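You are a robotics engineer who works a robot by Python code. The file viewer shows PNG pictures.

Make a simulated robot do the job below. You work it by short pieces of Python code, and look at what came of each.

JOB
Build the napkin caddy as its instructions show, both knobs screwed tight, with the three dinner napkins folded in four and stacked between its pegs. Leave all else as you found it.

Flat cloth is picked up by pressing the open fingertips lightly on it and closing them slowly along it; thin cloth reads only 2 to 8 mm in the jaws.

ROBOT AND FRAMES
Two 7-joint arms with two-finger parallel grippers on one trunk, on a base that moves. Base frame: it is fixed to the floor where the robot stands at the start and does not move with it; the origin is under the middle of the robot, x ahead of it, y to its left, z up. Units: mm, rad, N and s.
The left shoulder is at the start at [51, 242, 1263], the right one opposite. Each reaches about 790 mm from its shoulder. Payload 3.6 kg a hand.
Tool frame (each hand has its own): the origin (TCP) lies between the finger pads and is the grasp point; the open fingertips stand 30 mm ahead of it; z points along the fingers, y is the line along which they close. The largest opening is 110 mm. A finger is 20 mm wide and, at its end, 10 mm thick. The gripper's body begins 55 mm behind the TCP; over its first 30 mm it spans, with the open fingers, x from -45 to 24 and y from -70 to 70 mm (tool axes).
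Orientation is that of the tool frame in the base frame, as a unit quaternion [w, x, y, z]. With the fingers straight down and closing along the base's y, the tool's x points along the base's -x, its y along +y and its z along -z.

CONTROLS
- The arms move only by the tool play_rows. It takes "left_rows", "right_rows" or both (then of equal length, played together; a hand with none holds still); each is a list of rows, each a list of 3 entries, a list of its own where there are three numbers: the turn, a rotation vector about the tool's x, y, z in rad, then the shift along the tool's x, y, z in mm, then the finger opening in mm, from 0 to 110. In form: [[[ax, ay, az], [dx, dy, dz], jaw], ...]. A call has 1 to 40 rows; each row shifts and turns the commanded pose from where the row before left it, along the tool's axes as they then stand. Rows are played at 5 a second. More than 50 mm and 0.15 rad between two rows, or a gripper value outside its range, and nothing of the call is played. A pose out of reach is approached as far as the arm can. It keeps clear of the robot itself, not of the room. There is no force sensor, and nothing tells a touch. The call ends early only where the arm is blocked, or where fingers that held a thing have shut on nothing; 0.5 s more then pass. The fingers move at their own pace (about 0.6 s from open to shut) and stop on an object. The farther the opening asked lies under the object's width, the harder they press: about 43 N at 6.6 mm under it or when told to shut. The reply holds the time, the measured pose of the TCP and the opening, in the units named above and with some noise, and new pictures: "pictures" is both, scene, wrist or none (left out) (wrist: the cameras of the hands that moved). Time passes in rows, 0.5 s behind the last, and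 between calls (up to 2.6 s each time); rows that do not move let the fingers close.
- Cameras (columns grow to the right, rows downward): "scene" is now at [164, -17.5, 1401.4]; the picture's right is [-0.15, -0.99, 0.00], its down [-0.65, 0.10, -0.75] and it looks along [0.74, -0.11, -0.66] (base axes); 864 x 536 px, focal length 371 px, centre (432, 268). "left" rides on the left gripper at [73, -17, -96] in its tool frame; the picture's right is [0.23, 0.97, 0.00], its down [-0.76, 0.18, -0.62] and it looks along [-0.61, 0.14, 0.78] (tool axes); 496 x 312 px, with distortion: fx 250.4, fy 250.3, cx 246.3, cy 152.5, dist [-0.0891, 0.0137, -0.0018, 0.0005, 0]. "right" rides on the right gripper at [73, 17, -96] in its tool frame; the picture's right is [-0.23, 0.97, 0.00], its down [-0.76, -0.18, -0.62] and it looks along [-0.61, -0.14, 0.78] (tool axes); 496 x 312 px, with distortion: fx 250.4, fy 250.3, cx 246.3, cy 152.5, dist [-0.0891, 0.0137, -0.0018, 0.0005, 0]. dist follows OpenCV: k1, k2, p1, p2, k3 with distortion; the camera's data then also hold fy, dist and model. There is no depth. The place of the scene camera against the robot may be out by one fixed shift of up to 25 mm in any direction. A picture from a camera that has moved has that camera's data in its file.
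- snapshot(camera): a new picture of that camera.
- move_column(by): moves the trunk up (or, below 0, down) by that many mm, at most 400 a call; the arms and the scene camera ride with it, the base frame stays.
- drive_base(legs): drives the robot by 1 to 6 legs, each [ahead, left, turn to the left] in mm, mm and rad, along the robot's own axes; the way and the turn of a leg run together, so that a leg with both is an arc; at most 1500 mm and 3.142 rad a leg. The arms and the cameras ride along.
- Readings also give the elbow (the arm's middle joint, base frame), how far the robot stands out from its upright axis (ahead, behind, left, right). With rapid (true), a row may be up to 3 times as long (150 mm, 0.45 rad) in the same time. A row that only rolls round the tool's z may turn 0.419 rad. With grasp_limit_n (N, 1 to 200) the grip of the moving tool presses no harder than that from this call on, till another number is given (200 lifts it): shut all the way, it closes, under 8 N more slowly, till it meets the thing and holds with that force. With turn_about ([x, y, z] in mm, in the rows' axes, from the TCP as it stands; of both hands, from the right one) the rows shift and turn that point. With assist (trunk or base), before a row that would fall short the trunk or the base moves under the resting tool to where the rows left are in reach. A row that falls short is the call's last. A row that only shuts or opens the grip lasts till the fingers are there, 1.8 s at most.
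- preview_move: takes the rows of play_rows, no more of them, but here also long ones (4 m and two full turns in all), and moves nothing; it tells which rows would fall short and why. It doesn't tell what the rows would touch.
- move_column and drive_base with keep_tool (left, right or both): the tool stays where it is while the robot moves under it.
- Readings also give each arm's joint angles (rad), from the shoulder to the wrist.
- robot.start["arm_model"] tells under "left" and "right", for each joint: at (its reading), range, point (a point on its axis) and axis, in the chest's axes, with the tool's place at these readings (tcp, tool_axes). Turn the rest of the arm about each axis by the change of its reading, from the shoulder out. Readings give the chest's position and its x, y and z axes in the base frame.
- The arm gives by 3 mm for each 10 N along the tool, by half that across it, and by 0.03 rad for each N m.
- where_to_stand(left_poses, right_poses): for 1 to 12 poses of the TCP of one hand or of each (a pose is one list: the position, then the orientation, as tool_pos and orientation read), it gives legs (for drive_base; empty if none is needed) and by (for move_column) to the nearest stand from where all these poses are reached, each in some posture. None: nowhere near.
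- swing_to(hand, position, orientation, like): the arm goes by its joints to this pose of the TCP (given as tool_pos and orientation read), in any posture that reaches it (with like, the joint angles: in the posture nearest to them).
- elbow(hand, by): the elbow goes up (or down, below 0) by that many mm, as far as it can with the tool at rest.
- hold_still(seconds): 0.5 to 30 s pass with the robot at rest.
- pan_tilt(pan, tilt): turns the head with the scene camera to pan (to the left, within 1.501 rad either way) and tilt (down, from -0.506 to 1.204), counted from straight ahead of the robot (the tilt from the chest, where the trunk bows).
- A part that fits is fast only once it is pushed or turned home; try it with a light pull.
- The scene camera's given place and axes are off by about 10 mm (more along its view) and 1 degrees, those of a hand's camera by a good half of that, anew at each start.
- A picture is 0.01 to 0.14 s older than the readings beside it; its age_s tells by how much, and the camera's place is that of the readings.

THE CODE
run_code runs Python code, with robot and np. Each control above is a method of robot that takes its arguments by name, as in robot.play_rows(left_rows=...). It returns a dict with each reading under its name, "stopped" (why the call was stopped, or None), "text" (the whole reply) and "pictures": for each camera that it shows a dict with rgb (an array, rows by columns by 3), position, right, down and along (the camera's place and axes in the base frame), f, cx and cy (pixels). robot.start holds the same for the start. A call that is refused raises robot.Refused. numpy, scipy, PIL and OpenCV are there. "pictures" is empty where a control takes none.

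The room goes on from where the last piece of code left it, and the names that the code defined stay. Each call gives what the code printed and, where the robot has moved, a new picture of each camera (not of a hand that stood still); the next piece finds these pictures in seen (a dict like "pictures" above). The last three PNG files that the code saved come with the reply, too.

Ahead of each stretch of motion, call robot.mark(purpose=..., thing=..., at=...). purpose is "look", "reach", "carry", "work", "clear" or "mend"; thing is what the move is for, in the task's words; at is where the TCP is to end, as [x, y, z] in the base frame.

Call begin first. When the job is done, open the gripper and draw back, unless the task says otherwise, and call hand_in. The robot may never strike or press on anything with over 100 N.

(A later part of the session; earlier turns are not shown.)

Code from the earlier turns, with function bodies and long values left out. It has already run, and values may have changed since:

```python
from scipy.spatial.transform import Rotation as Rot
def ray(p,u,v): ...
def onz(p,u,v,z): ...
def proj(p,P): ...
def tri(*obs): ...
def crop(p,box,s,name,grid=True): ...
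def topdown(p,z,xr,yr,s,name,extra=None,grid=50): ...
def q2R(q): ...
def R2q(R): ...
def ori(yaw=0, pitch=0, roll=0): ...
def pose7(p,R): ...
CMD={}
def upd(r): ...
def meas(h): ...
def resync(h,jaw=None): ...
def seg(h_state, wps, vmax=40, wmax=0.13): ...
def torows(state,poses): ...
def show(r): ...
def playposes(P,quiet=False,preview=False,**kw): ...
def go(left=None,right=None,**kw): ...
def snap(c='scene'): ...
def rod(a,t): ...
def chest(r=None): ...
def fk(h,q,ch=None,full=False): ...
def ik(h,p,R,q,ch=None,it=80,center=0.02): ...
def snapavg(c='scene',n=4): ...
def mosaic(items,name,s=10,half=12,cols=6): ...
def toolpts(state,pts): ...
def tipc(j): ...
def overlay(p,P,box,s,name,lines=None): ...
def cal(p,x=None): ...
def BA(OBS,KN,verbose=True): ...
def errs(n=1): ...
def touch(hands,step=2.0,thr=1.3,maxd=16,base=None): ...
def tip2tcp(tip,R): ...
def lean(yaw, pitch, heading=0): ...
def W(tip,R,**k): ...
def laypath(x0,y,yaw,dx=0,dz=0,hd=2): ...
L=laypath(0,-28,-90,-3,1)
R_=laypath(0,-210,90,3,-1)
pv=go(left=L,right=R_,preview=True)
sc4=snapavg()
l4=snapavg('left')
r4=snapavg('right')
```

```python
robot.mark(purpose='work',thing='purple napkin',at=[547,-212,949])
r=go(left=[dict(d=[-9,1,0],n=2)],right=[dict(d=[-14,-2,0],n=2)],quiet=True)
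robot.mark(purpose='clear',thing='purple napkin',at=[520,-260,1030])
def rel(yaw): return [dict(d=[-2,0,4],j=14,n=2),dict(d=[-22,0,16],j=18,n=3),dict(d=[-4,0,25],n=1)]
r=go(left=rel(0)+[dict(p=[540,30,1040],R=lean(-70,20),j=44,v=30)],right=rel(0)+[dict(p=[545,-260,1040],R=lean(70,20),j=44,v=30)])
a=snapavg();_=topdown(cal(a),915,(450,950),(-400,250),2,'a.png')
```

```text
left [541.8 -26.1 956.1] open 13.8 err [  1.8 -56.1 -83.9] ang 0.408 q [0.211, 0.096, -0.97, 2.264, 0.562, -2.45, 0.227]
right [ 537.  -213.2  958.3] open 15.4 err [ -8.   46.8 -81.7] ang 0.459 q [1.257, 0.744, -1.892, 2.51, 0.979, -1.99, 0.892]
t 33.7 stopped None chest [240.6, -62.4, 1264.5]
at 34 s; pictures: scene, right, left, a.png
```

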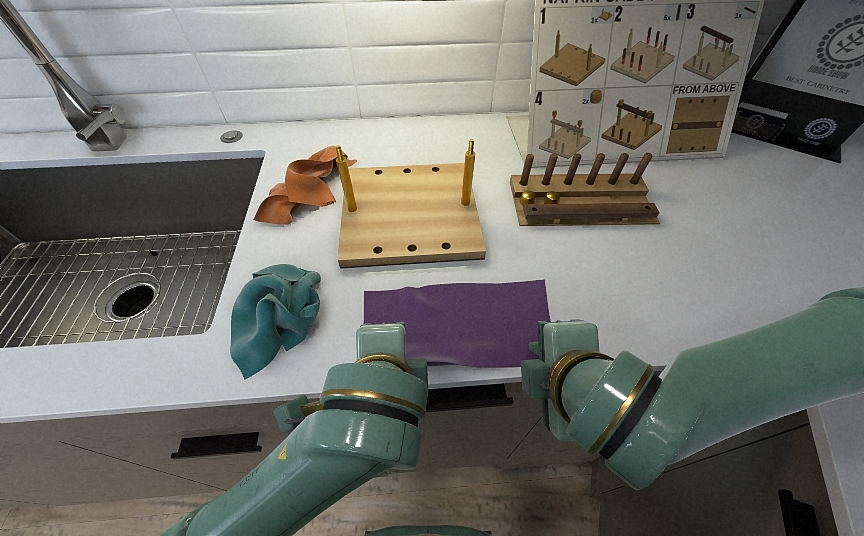

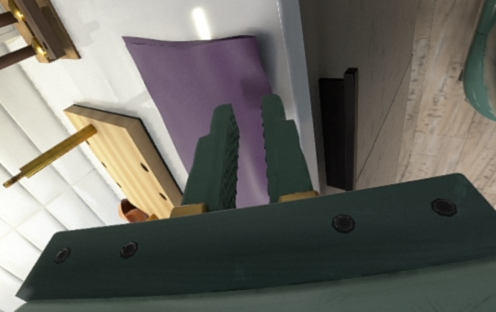

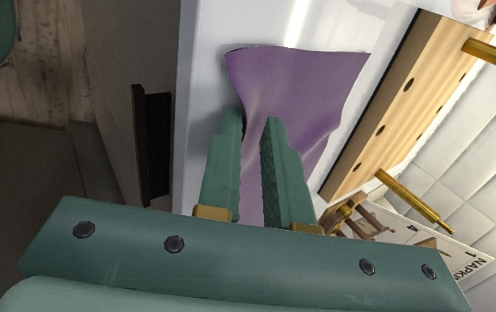

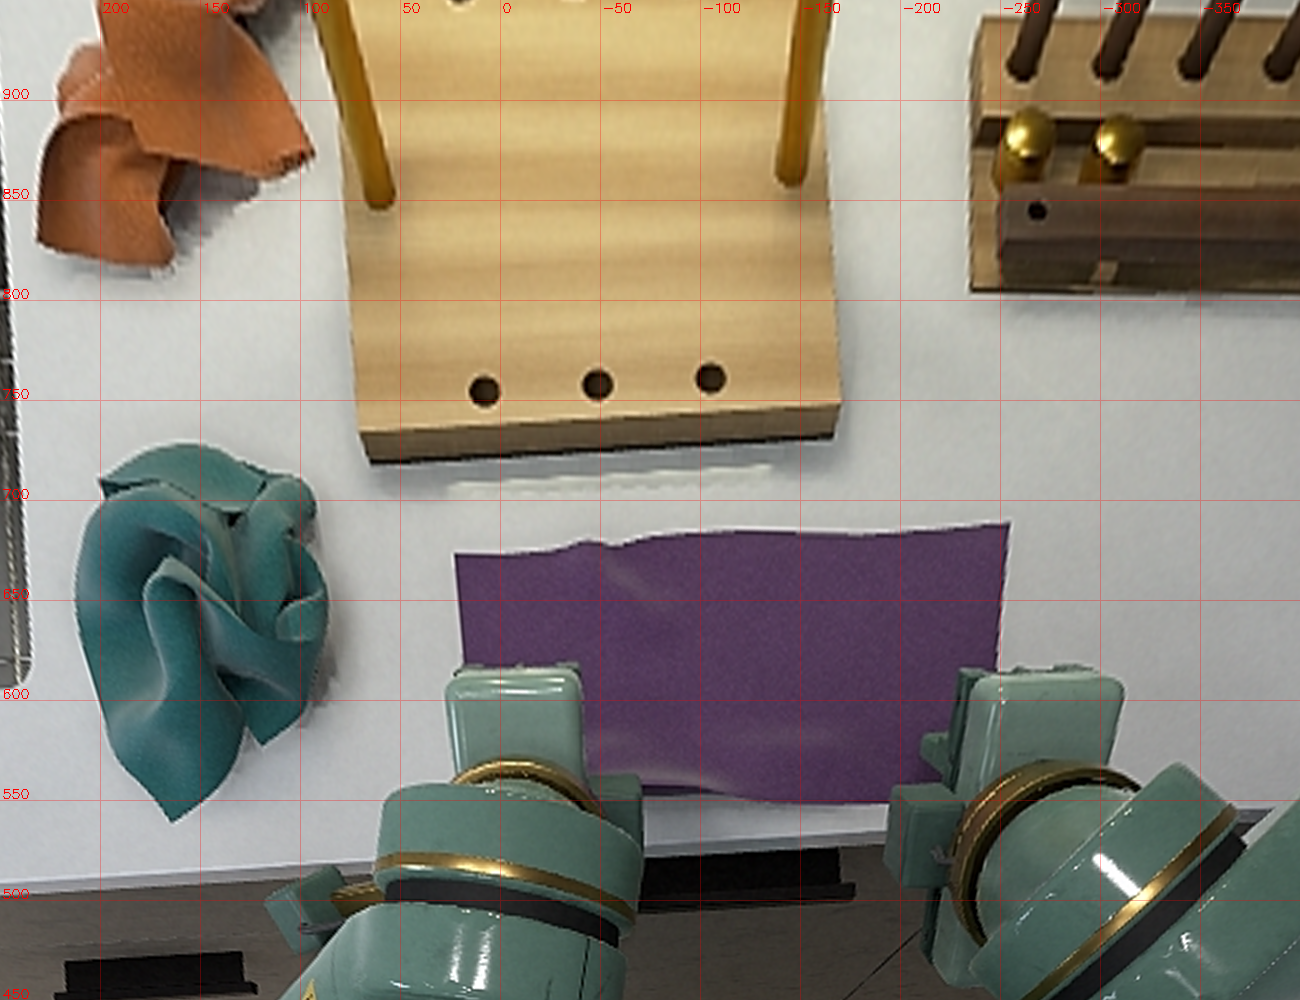

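```python
print(r['text']); print({k:v for k,v in r.items() if k not in('text','pictures')}.keys())
def playposes(P,quiet=False,preview=False,force=False,**kw):
    n=max(len(v) for v in P.values())
    for h in P:
        P[h]=list(P[h])+[P[h][-1] if P[h] else tuple(CMD[h])]*(n-len(P[h]))
    for i in range(0,n,40):
        rows={h+'_rows':torows(CMD[h],P[h][i:i+40]) for h in P}
        if preview or not force:
            pv=robot.preview_move(**rows)
            if preview: print(pv['text']); return pv
            if 'every row is in reach' not in pv['text']: raise RuntimeError('not played: '+pv['text'])
        r=upd(robot.play_rows(**rows,**kw))
        for h in P: CMD[h]=list(P[h][i:i+40][-1])
        last=r['text'].split('head pan, tilt')[-1].split('\n',1)
        extra=last[1].strip() if len(last)>1 else ''
        if extra: print('NOTE:',extra)
        far=any(np.linalg.norm(meas(h)[0]-CMD[h][0])>14 for h in P)
        if r['stopped'] or far or 'short' in extra:
            show(r)
            for h in P: resync(h)
            raise RuntimeError('ended early')
    if not quiet: show(r)
    return r
def show(r):
    for h in('left','right'):
        p,R,j=meas(h)
        print(h,p,'open',j,'err',(p-CMD[h][0]).round(1),'ang %.3f'%(R.inv()*CMD[h][1]).magnitude(),'q',r[h+'_joint angles'],'elb',r[h+'_elbow'])
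    print('t',r['time_s'],'stopped',r['stopped'])
resync('left',14);resync('right',15.4)
```

```text
time_s: 33.7
left_tool_pos: [541.8, -26.1, 956.1]
left_orientation: [0.208, 0.661, 0.687, 0.216]
left_opening: 13.8
left_joint angles: [0.211, 0.096, -0.97, 2.264, 0.562, -2.45, 0.227]
left_elbow: [319.1, 184.0, 954.8]
left hand out of reach, approached as far as the arm can: row 3 (row 3: the arm would meet the robot's body; short by 8.0 mm and 0.0 rad)
right_tool_pos: [537.0, -213.2, 958.3]
right_orientation: [-0.215, 0.686, -0.663, 0.208]
right_opening: 15.4
right_joint angles: [1.257, 0.744, -1.892, 2.51, 0.979, -1.99, 0.892]
right_elbow: [479.0, -497.9, 1158.1]
left joints allow a turn about the tool's z of: [0.0, 0.0]
right joints allow a turn about the tool's z of: [3.665, -4.363]
trunk travel left (down, up): [-378.0, 386.0]
robot x, y, heading: [211.1, -63.2, -0.016]
stands out: [370.0, 320.0, 330.0, 500.0]
chest position: [240.6, -62.4, 1264.5]
chest axes: [[0.9961, -0.015, -0.087], [0.0151, 0.9999, 0.0001], [0.087, -0.0014, 0.9962]]
head pan, tilt: [-0.002, 0.932]
dict_keys(['stopped', 'time_s', 'left_tool_pos', 'left_orientation', 'left_opening', 'left_joint angles', 'left_elbow', 'left hand out of reach, approached as far as the arm can', 'right_tool_pos', 'right_orientation', 'right_opening', 'right_joint angles', 'right_elbow', "left joints allow a turn about the tool's z of", "right joints allow a turn about the tool's z of", 'trunk travel left (down, up)', 'robot x, y, heading', 'stands out', 'chest position', 'chest axes', 'head pan, tilt'])
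at 34 s; pictures: none, as the robot has not moved
```

```python
robot.mark(purpose='clear',thing='purple napkin',at=[600,-190,1030])
L=[W([551,-25,939],lean(-90,26,2),j=18,n=2),W([543,-22,960],lean(-90,16,2),j=22,n=2),W([545,10,1000],lean(-75,6,2),j=30,n=2),dict(p=[570,150,1080],R=ori(-30),j=44,n=6)]
R_=[W([546,-213,941],lean(90,26,2),j=18,n=2),W([540,-213,960],lean(90,16,2),j=22,n=2),W([550,-213,990],lean(75,6,2),j=30,n=2),dict(p=[600,-190,1030],R=ori(25),j=44,n=7)]
r=go(left=L,right=R_)
a=snapavg();_=topdown(cal(a),915,(450,950),(-400,250),2,'a.png')
```

```text
Traceback (most recent call last):
  File "code22", line 5, in <module>
    r=go(left=L,right=R_)
  File "code5", line 58, in go
    return playposes(P,**kw)
  File "code21", line 13, in playposes
    r=upd(robot.play_rows(**rows,**kw))
          ~~~~~~~~~~~~~~~^^^^^^^^^^^^^
Refused: row 5 steps farther than a row can; nothing moved
at 34 s; pictures: scene
```

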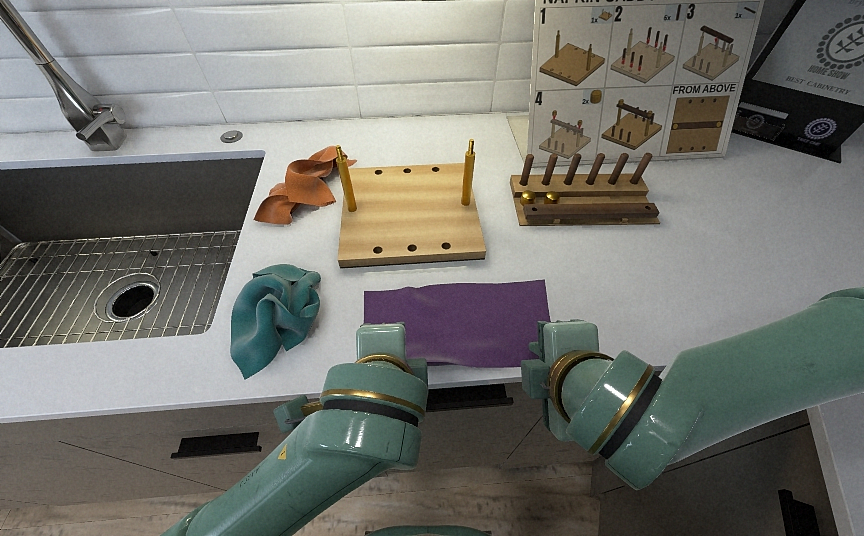

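```python
def seg(h_state,wps,vmax=40,wmax=0.135):
    p,R,j=h_state; out=[]
    for w in wps:
        p1=np.array(w['p'],float) if w.get('p') is not None else p
        if 'd' in w: p1=p+np.array(w['d'],float)
        R1=w.get('R',R); j1=w.get('j',j)
        rv=(R.inv()*R1).as_rotvec(); ang=np.linalg.norm(rv); dist=np.linalg.norm(p1-p)
        n=w.get('n') or max(1,int(np.ceil(max(dist/w.get('v',vmax),ang/w.get('w',wmax)))))
        n=max(n,int(np.ceil(dist/49)),int(np.ceil(ang/w.get('wl',0.148))))
        for i in range(1,n+1):
            t=i/n
            out.append((p+(p1-p)*t,R*Rot.from_rotvec(rv*t),j+(j1-j)*t if not w.get('jnow') else j1))
        p,R,j=p1,R1,j1
    return out
r=go(left=L,right=R_)
a=snapavg();_=topdown(cal(a),915,(450,950),(-400,250),2,'a.png')
```

```text
left [ 570.1  149.6 1080.2] open 43.7 err [ 0.1 -0.4  0.2] ang 0.006 q [1.557, 0.977, -1.429, 2.272, 2.236, -2.026, 1.457] elb [465.0, 418.9, 1246.9]
right [ 600.7 -189.6 1030.8] open 44.4 err [0.7 0.4 0.8] ang 0.007 q [1.681, 0.62, -1.738, 2.04, 2.035, -1.709, 1.491] elb [525.1, -465.9, 1265.0]
t 39.3 stopped None
at 39 s; pictures: scene, right, left, a.png
```

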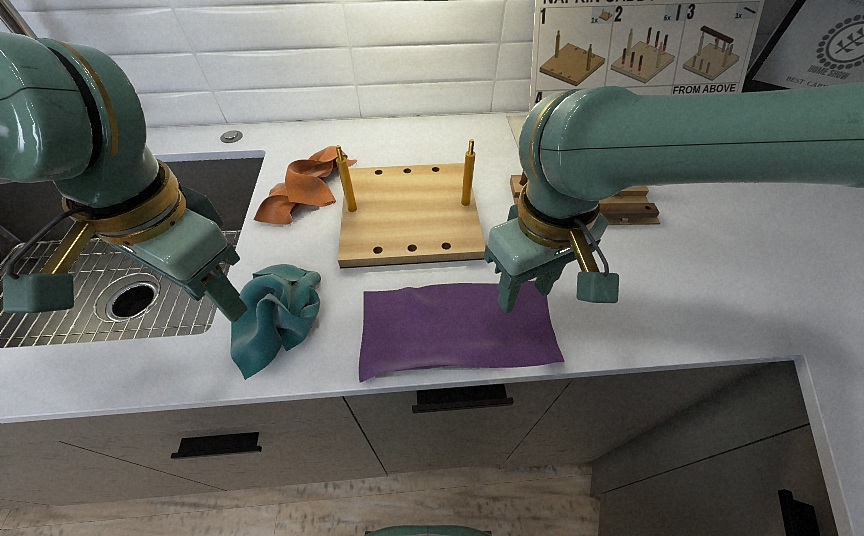

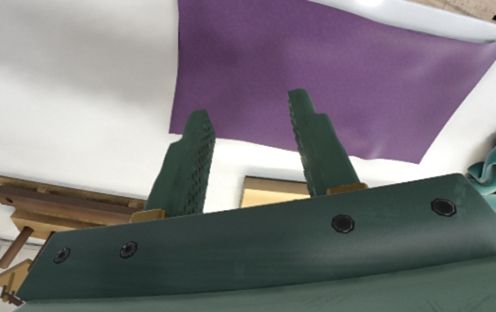

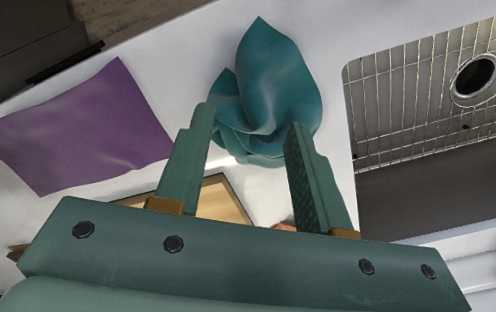

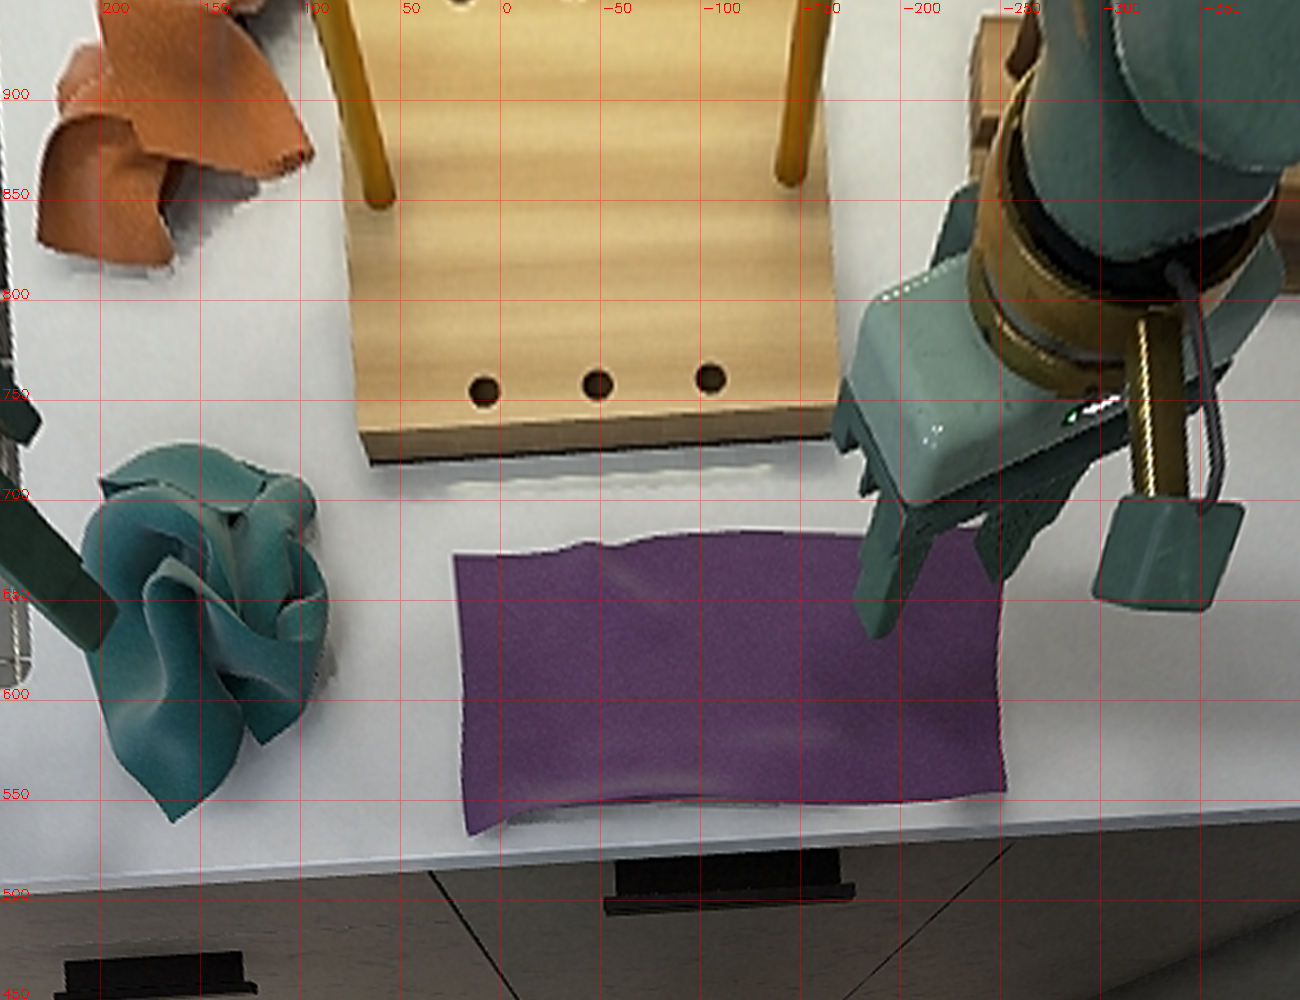

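```python
sc5=a; l5=snapavg('left'); r5=snapavg('right')
robot.mark(purpose='reach',thing='purple napkin',at=[616,-117,944])
r=go(right=[dict(p=[614,-122,975],R=ori(2),n=4),dict(p=[616,-117,955],n=2),dict(p=[616,-117,944],n=2)])
```

```text
left [ 570.2  149.6 1080.1] open 43.7 err [ 0.2 -0.4  0.1] ang 0.006 q [1.56, 0.977, -1.428, 2.272, 2.239, -2.028, 1.457] elb [465.0, 418.9, 1246.9]
right [ 616.3 -116.1  945. ] open 44.4 err [0.3 0.9 1. ] ang 0.002 q [1.52, 0.347, -1.813, 1.773, 1.843, -1.567, 1.878] elb [555.0, -387.9, 1212.9]
t 41.4 stopped None
at 41 s; pictures: scene, right
```

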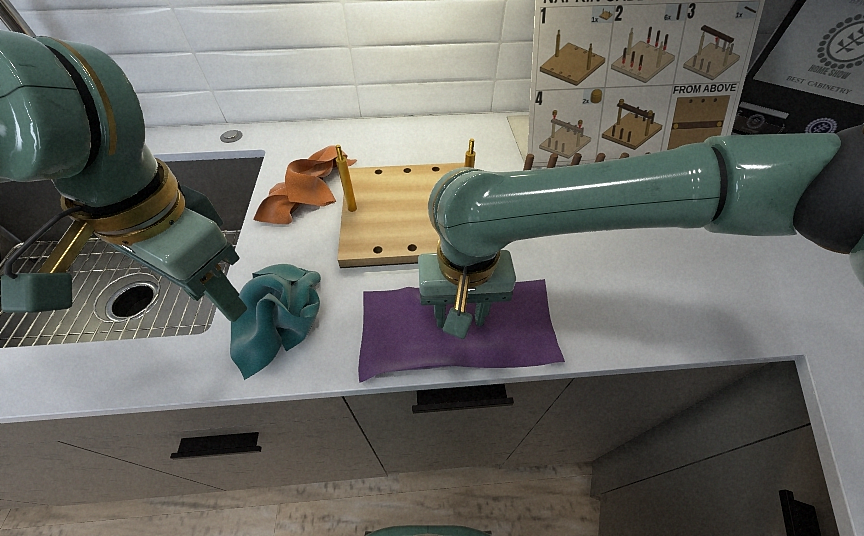

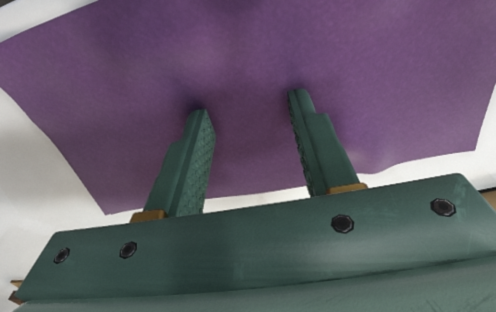

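```python
robot.mark(purpose='work',thing='purple napkin',at=[616,-117,943])
r=go(right=[dict(d=[0,0,-0.8],j=40,n=1),dict(j=8,n=5),dict(j=0,n=1)])
a=snapavg();_=topdown(cal(a),915,(450,800),(-350,150),2.5,'a.png')
```

```text
left [ 570.   149.6 1080.2] open 43.7 err [ 0.  -0.4  0.2] ang 0.006 q [1.56, 0.977, -1.428, 2.272, 2.239, -2.028, 1.459] elb [465.0, 418.9, 1246.9]
right [ 616.4 -116.3  946. ] open 7.1 err [0.4 0.7 2.8] ang 0.008 q [1.522, 0.351, -1.815, 1.78, 1.833, -1.566, 1.885] elb [553.9, -389.0, 1213.9]
t 49.0 stopped None
at 49 s; pictures: scene, right, a.png
```

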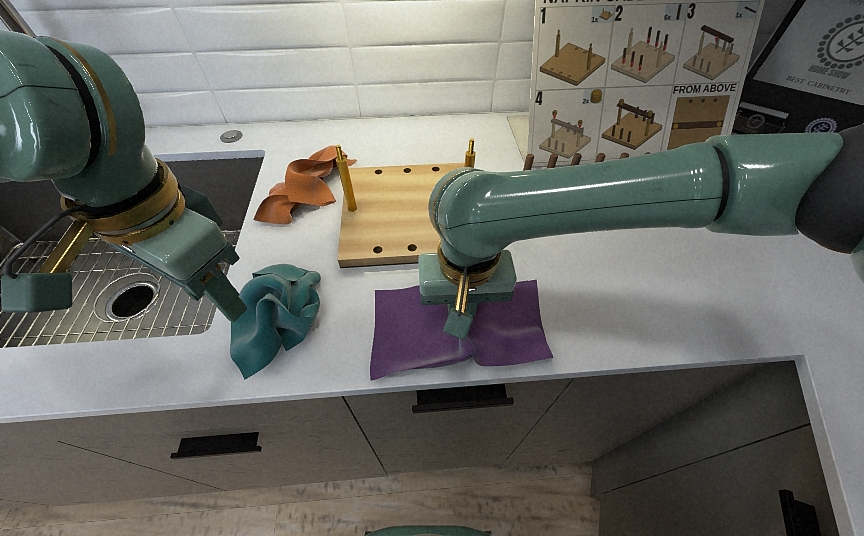

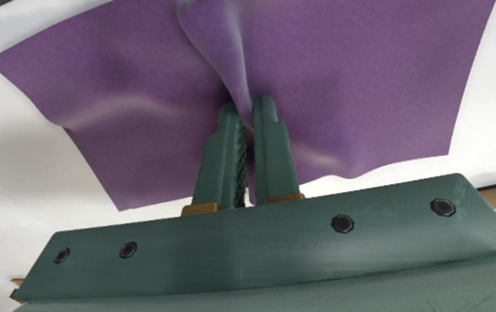

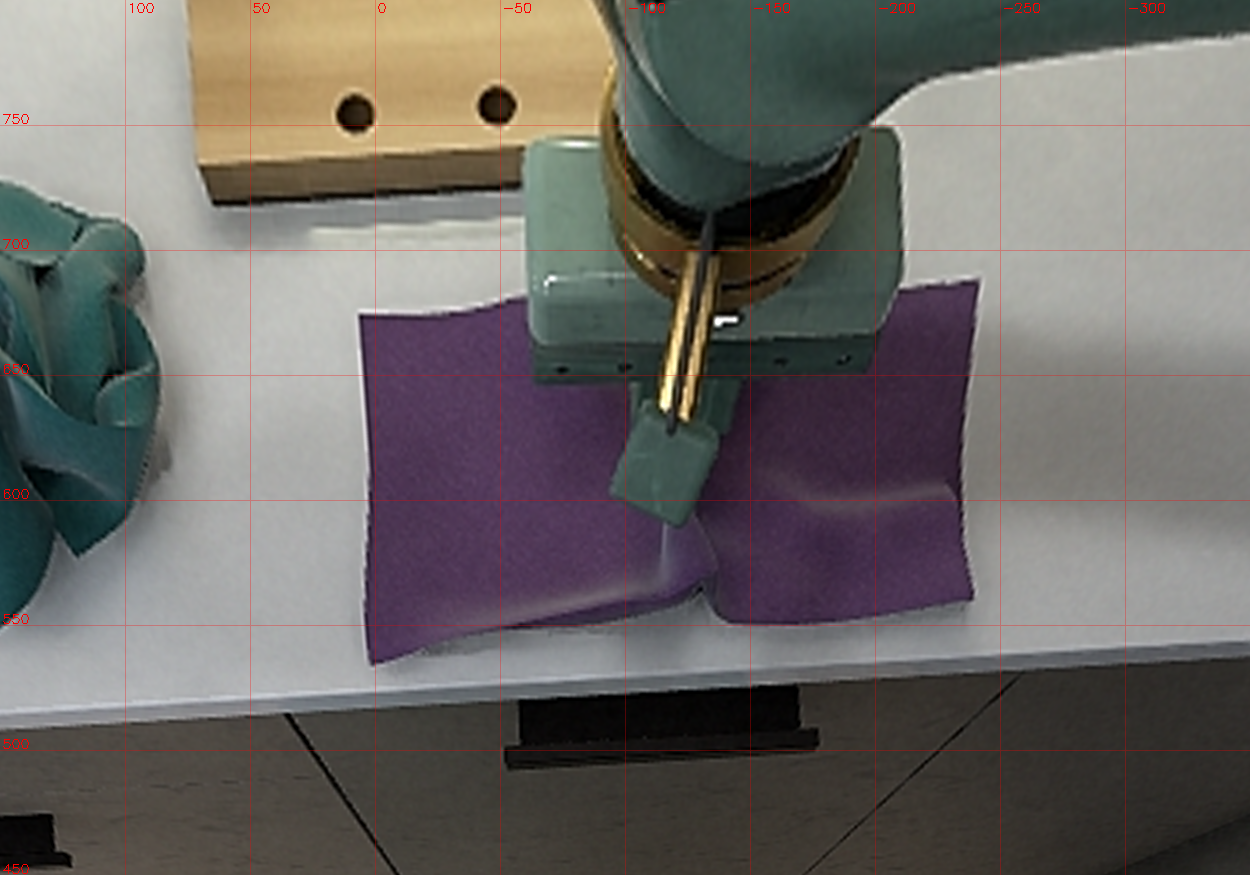

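```python
robot.mark(purpose='carry',thing='purple napkin',at=[690,-60,1110])
R_=[W([616,-117,935],lean(2,0),n=2),W([618,-116,1000],lean(2,0),n=4),W([625,-112,1050],lean(8,0),n=3),W([660,-85,1080],lean(50,10,3),n=6),W([715,-52,1085],lean(90,22,3),n=6)]
r=go(right=R_)
```

```text
left [ 570.2  149.6 1080.1] open 43.7 err [ 0.2 -0.4  0.1] ang 0.006 q [1.557, 0.977, -1.429, 2.272, 2.236, -2.026, 1.457] elb [465.0, 418.9, 1246.9]
right [ 703.4  -51.5 1112.9] open 2.3 err [-0.4  1.1  0.1] ang 0.006 q [1.639, 0.178, -1.466, 1.646, 1.82, -1.96, 0.443] elb [567.8, -335.0, 1259.8]
t 54.4 stopped None
at 55 s; pictures: scene, right
```

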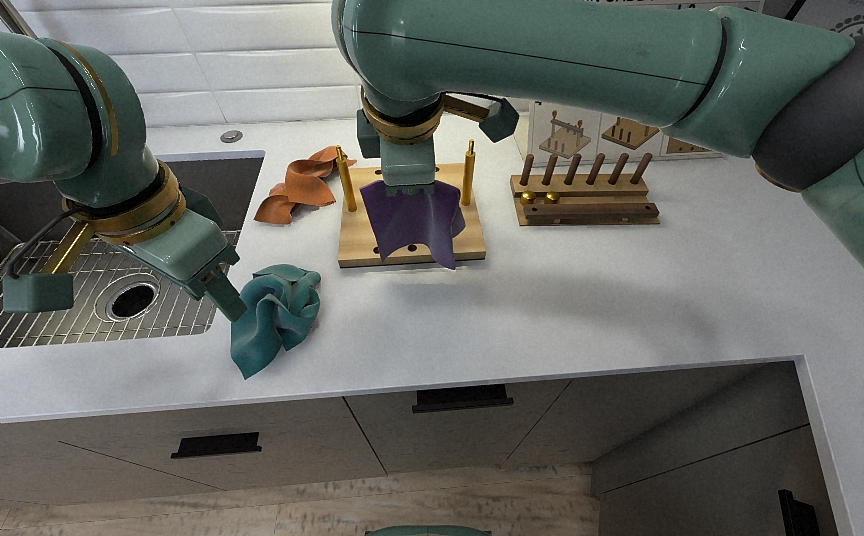

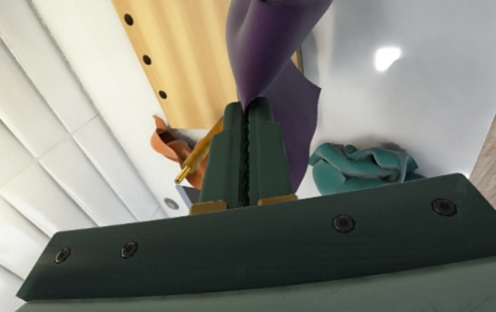

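```python
a=snapavg();b=snapavg('right');c=snapavg('left')
crop(a,(340,160,500,290),8,'a.png');crop(b,(180,0,380,200),5,'b.png');crop(c,(0,0,496,312),2,'c.png')
```

```text
at 57 s; pictures: a.png, b.png, c.png
```

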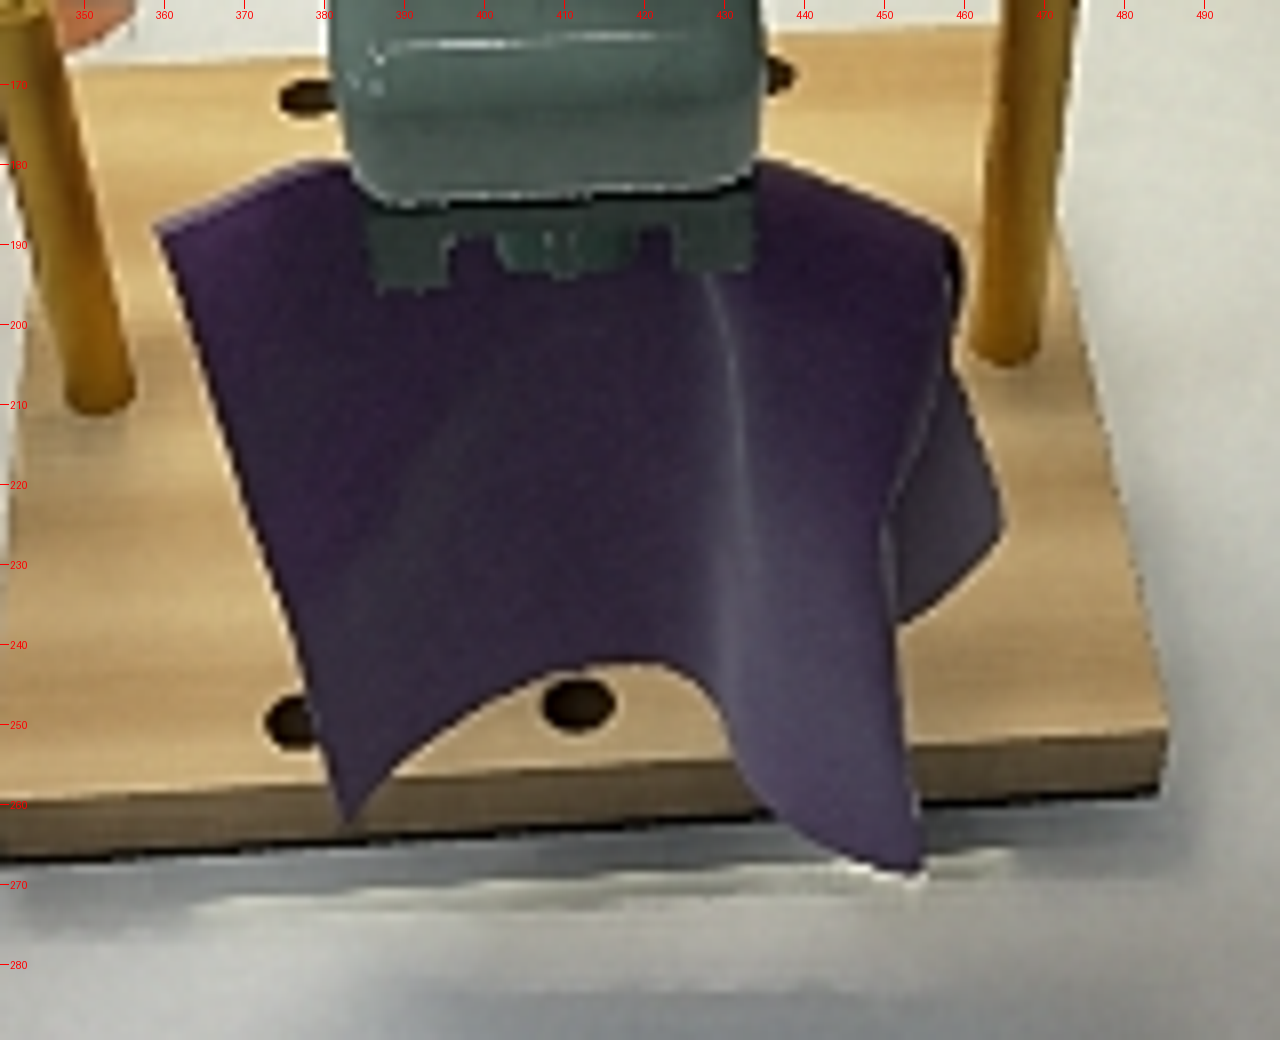

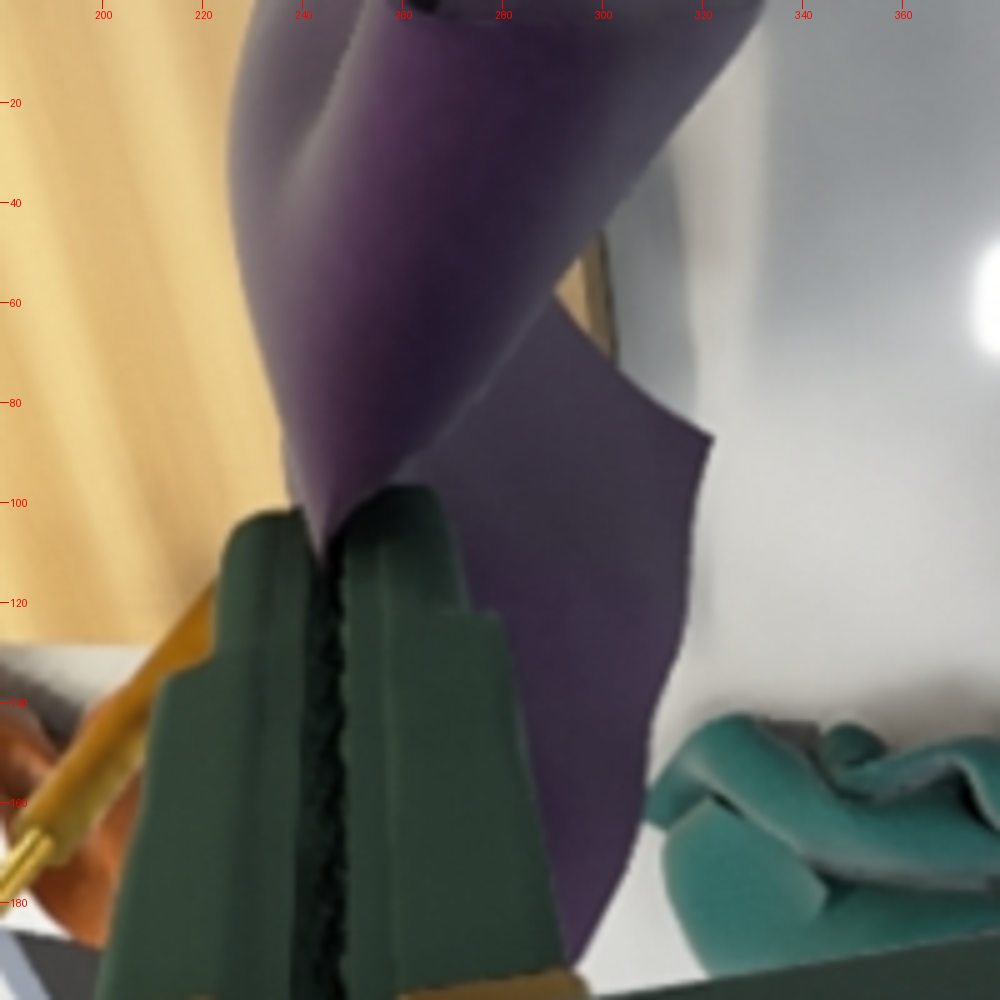

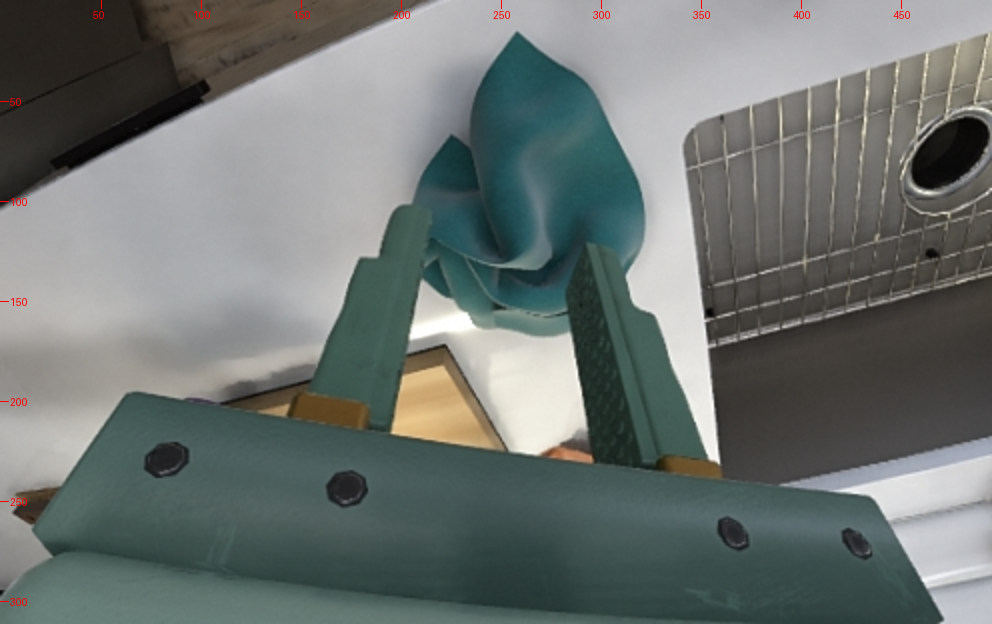

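```python
def cy(x): return -43+(x-840)*0.058
HD=3.3
path=[(800,1088,35,3),(880,1085,44,3),(915,1072,45,2),(915,1056,45,2),(897,1042,45,2),(872,1022,44,3),(846,996,42,3),(819,969,40,3),(795,949,38,3),(786,946,38,1)]
R_=[W([x,cy(x)+1,z],lean(90,pt,HD),n=n) for x,z,pt,n in path]
robot.mark(purpose='carry',thing='purple napkin',at=[768,-46,970])
r=go(right=R_)
a=snapavg();b=snapavg('right')
crop(a,(320,140,500,290),7,'a.png');crop(b,(0,0,496,312),3,'b.png')
```

```text
left [ 570.2  149.6 1080.1] open 43.7 err [ 0.2 -0.4  0.1] ang 0.006 q [1.555, 0.977, -1.429, 2.271, 2.234, -2.026, 1.456] elb [464.9, 419.1, 1248.0]
right [767.4 -45.7 970.4] open 2.3 err [-0.2  0.5  0.8] ang 0.007 q [1.281, 0.136, -1.541, 1.45, 1.012, -1.573, 0.248] elb [547.0, -322.1, 1149.1]
t 62.8 stopped None
at 63 s; pictures: scene, right, a.png, b.png
```

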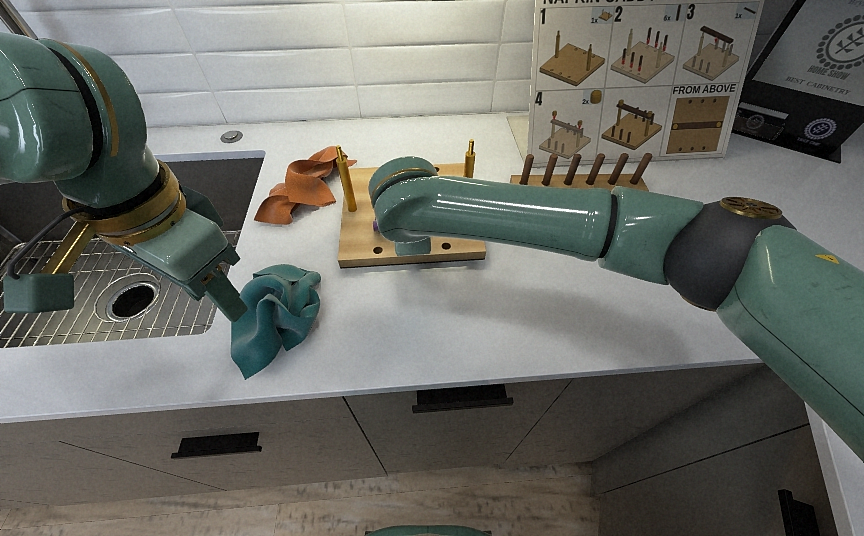

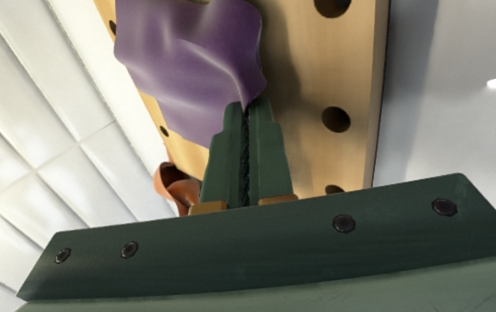

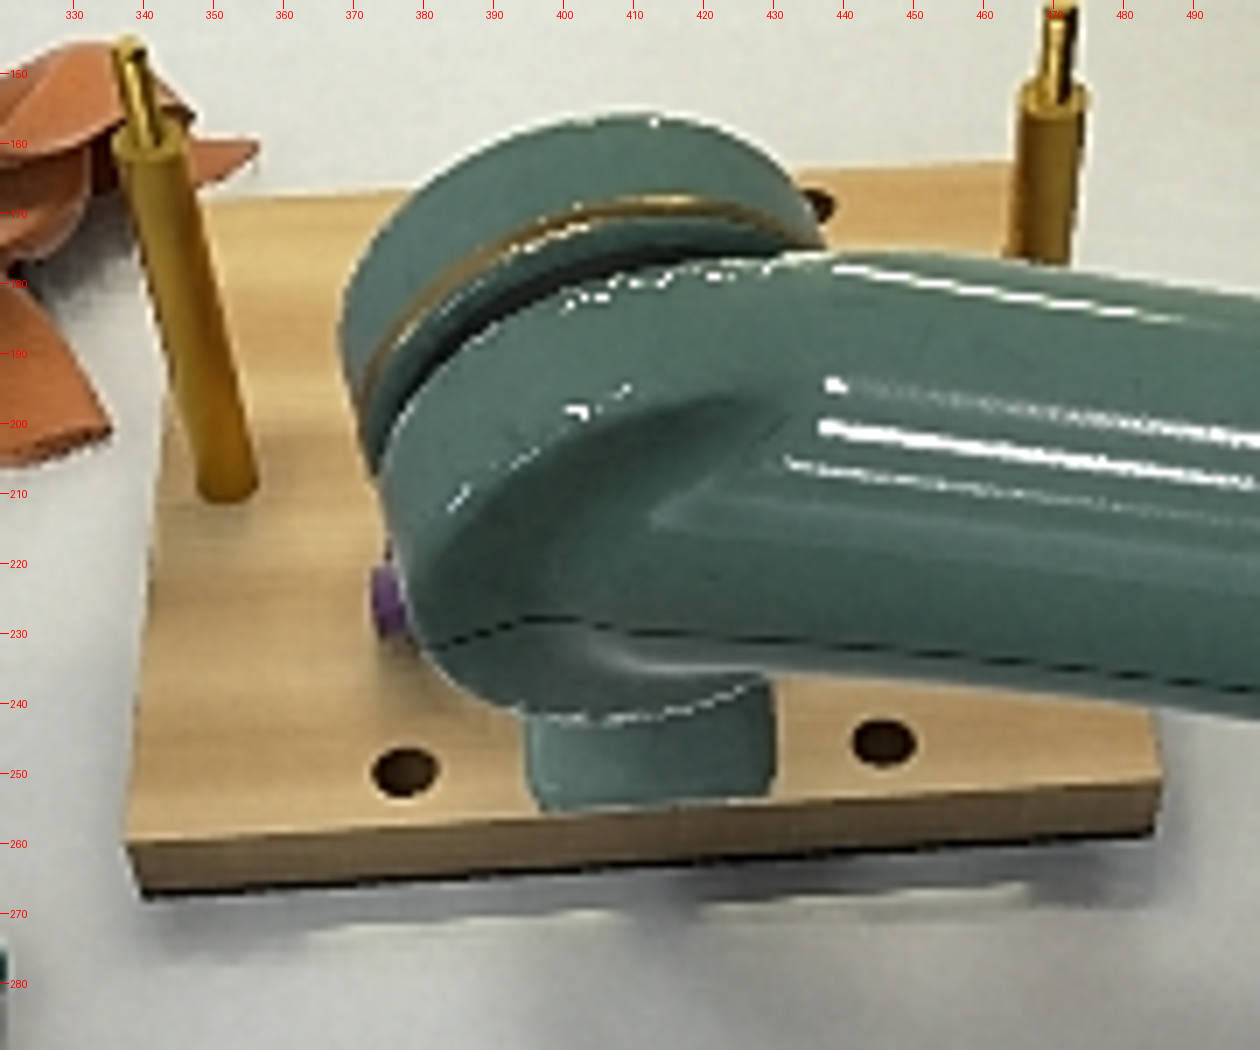

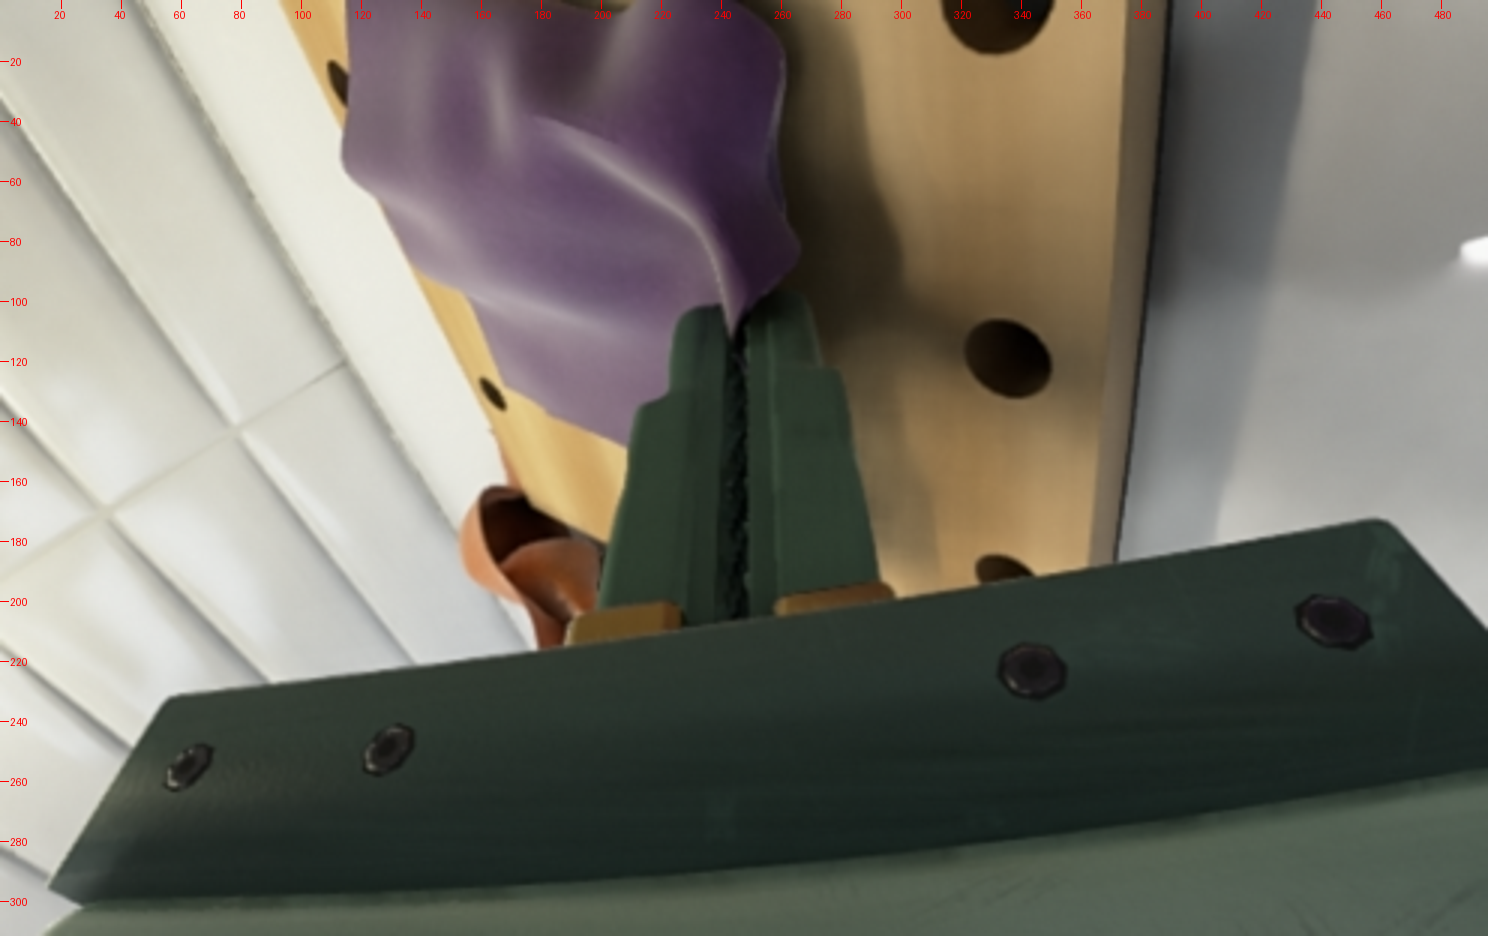

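```python
r6=b
robot.mark(purpose='look',thing='purple napkin',at=[650,150,1060])
r=go(left=[dict(p=[650,150,1060],R=lean(0,30,-48),j=70)])
c=snapavg('left');crop(c,(100,0,400,200),5,'a.png')
```

```text
left [ 650.5  149.4 1060.4] open 69.7 err [ 0.5 -0.6  0.4] ang 0.004 q [1.112, 1.122, -1.066, 2.189, 1.698, -1.408, 0.579] elb [410.2, 447.0, 1192.2]
right [767.  -45.2 970.2] open 2.3 err [-0.6  1.   0.6] ang 0.007 q [1.297, 0.136, -1.56, 1.452, 1.025, -1.567, 0.26] elb [549.0, -322.2, 1151.9]
t 64.4 stopped None
at 64 s; pictures: scene, left, a.png
```

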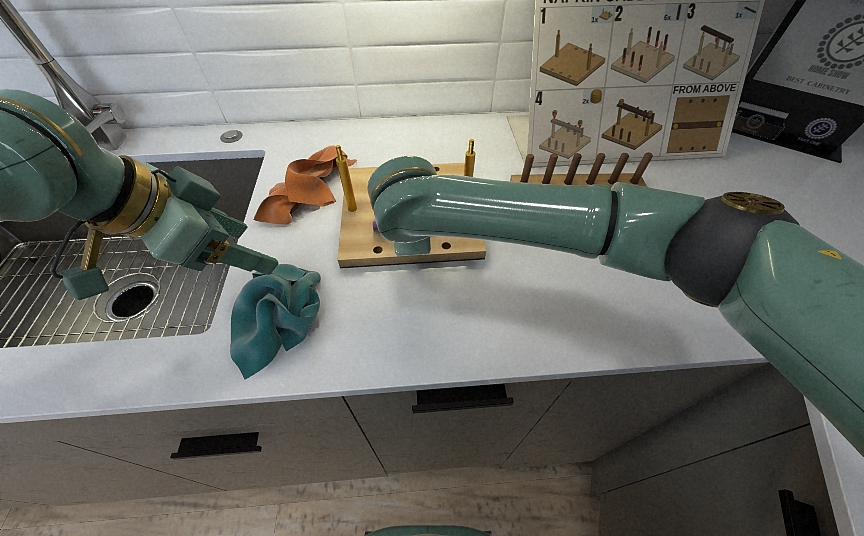

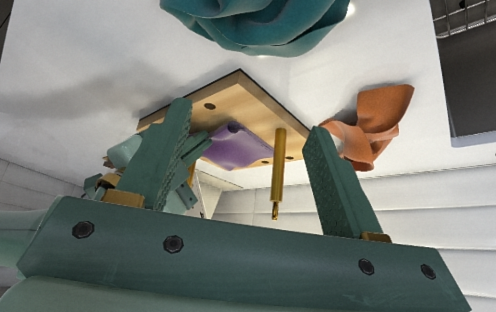

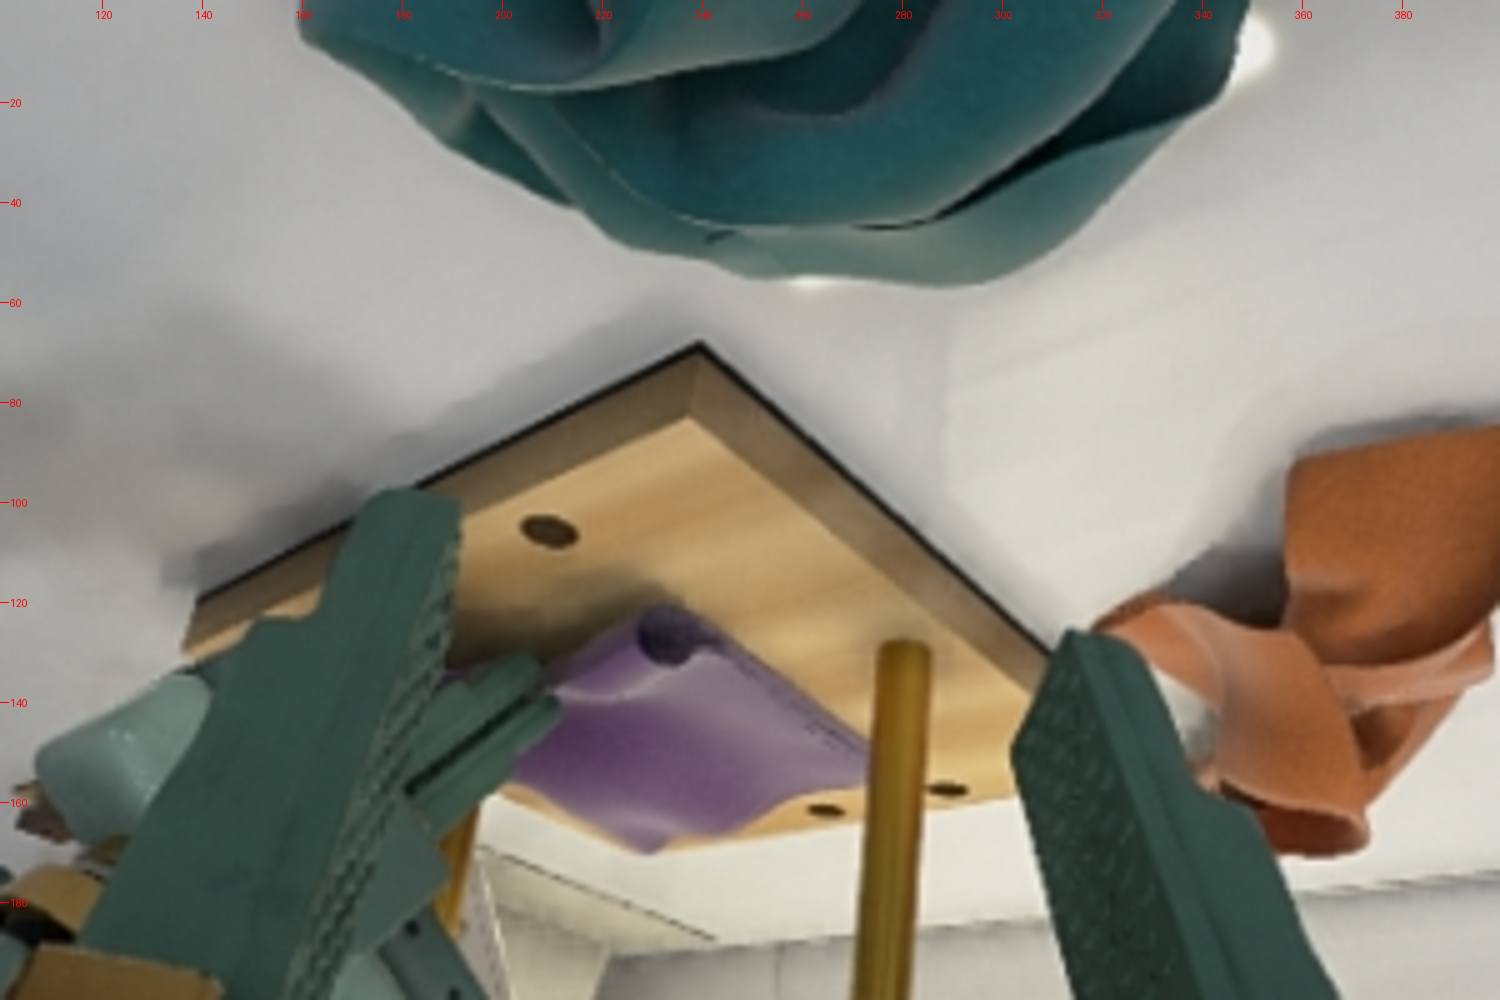

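```python
l6=c
robot.mark(purpose='carry',thing='purple napkin',at=[757,-46,970])
r=go(right=[dict(d=[-11,0,0],n=3)],quiet=True)
robot.mark(purpose='clear',thing='purple napkin',at=[660,-230,1050])
r=go(right=[dict(d=[-2,0,4],j=14,n=2),dict(d=[-22,0,16],j=20,n=2),dict(d=[-25,-10,35],n=2),dict(p=[650,-230,1060],R=lean(60,15),j=44,n=6)])
a=snapavg();_=topdown(cal(a),938,(700,1000),(-200,100),4,'a.png')
c=snapavg('left');crop(c,(100,0,400,200),5,'b.png')
```

```text
left [ 650.3  149.2 1060.3] open 69.7 err [ 0.3 -0.8  0.3] ang 0.005 q [1.112, 1.122, -1.066, 2.189, 1.696, -1.407, 0.581] elb [410.2, 447.0, 1192.2]
right [ 649.2 -229.1 1061. ] open 43.7 err [-0.8  0.9  1. ] ang 0.009 q [1.438, 0.745, -1.375, 2.096, 1.847, -1.979, 0.887] elb [497.1, -498.9, 1214.1]
t 68.3 stopped None
at 68 s; pictures: scene, right, a.png, b.png
```

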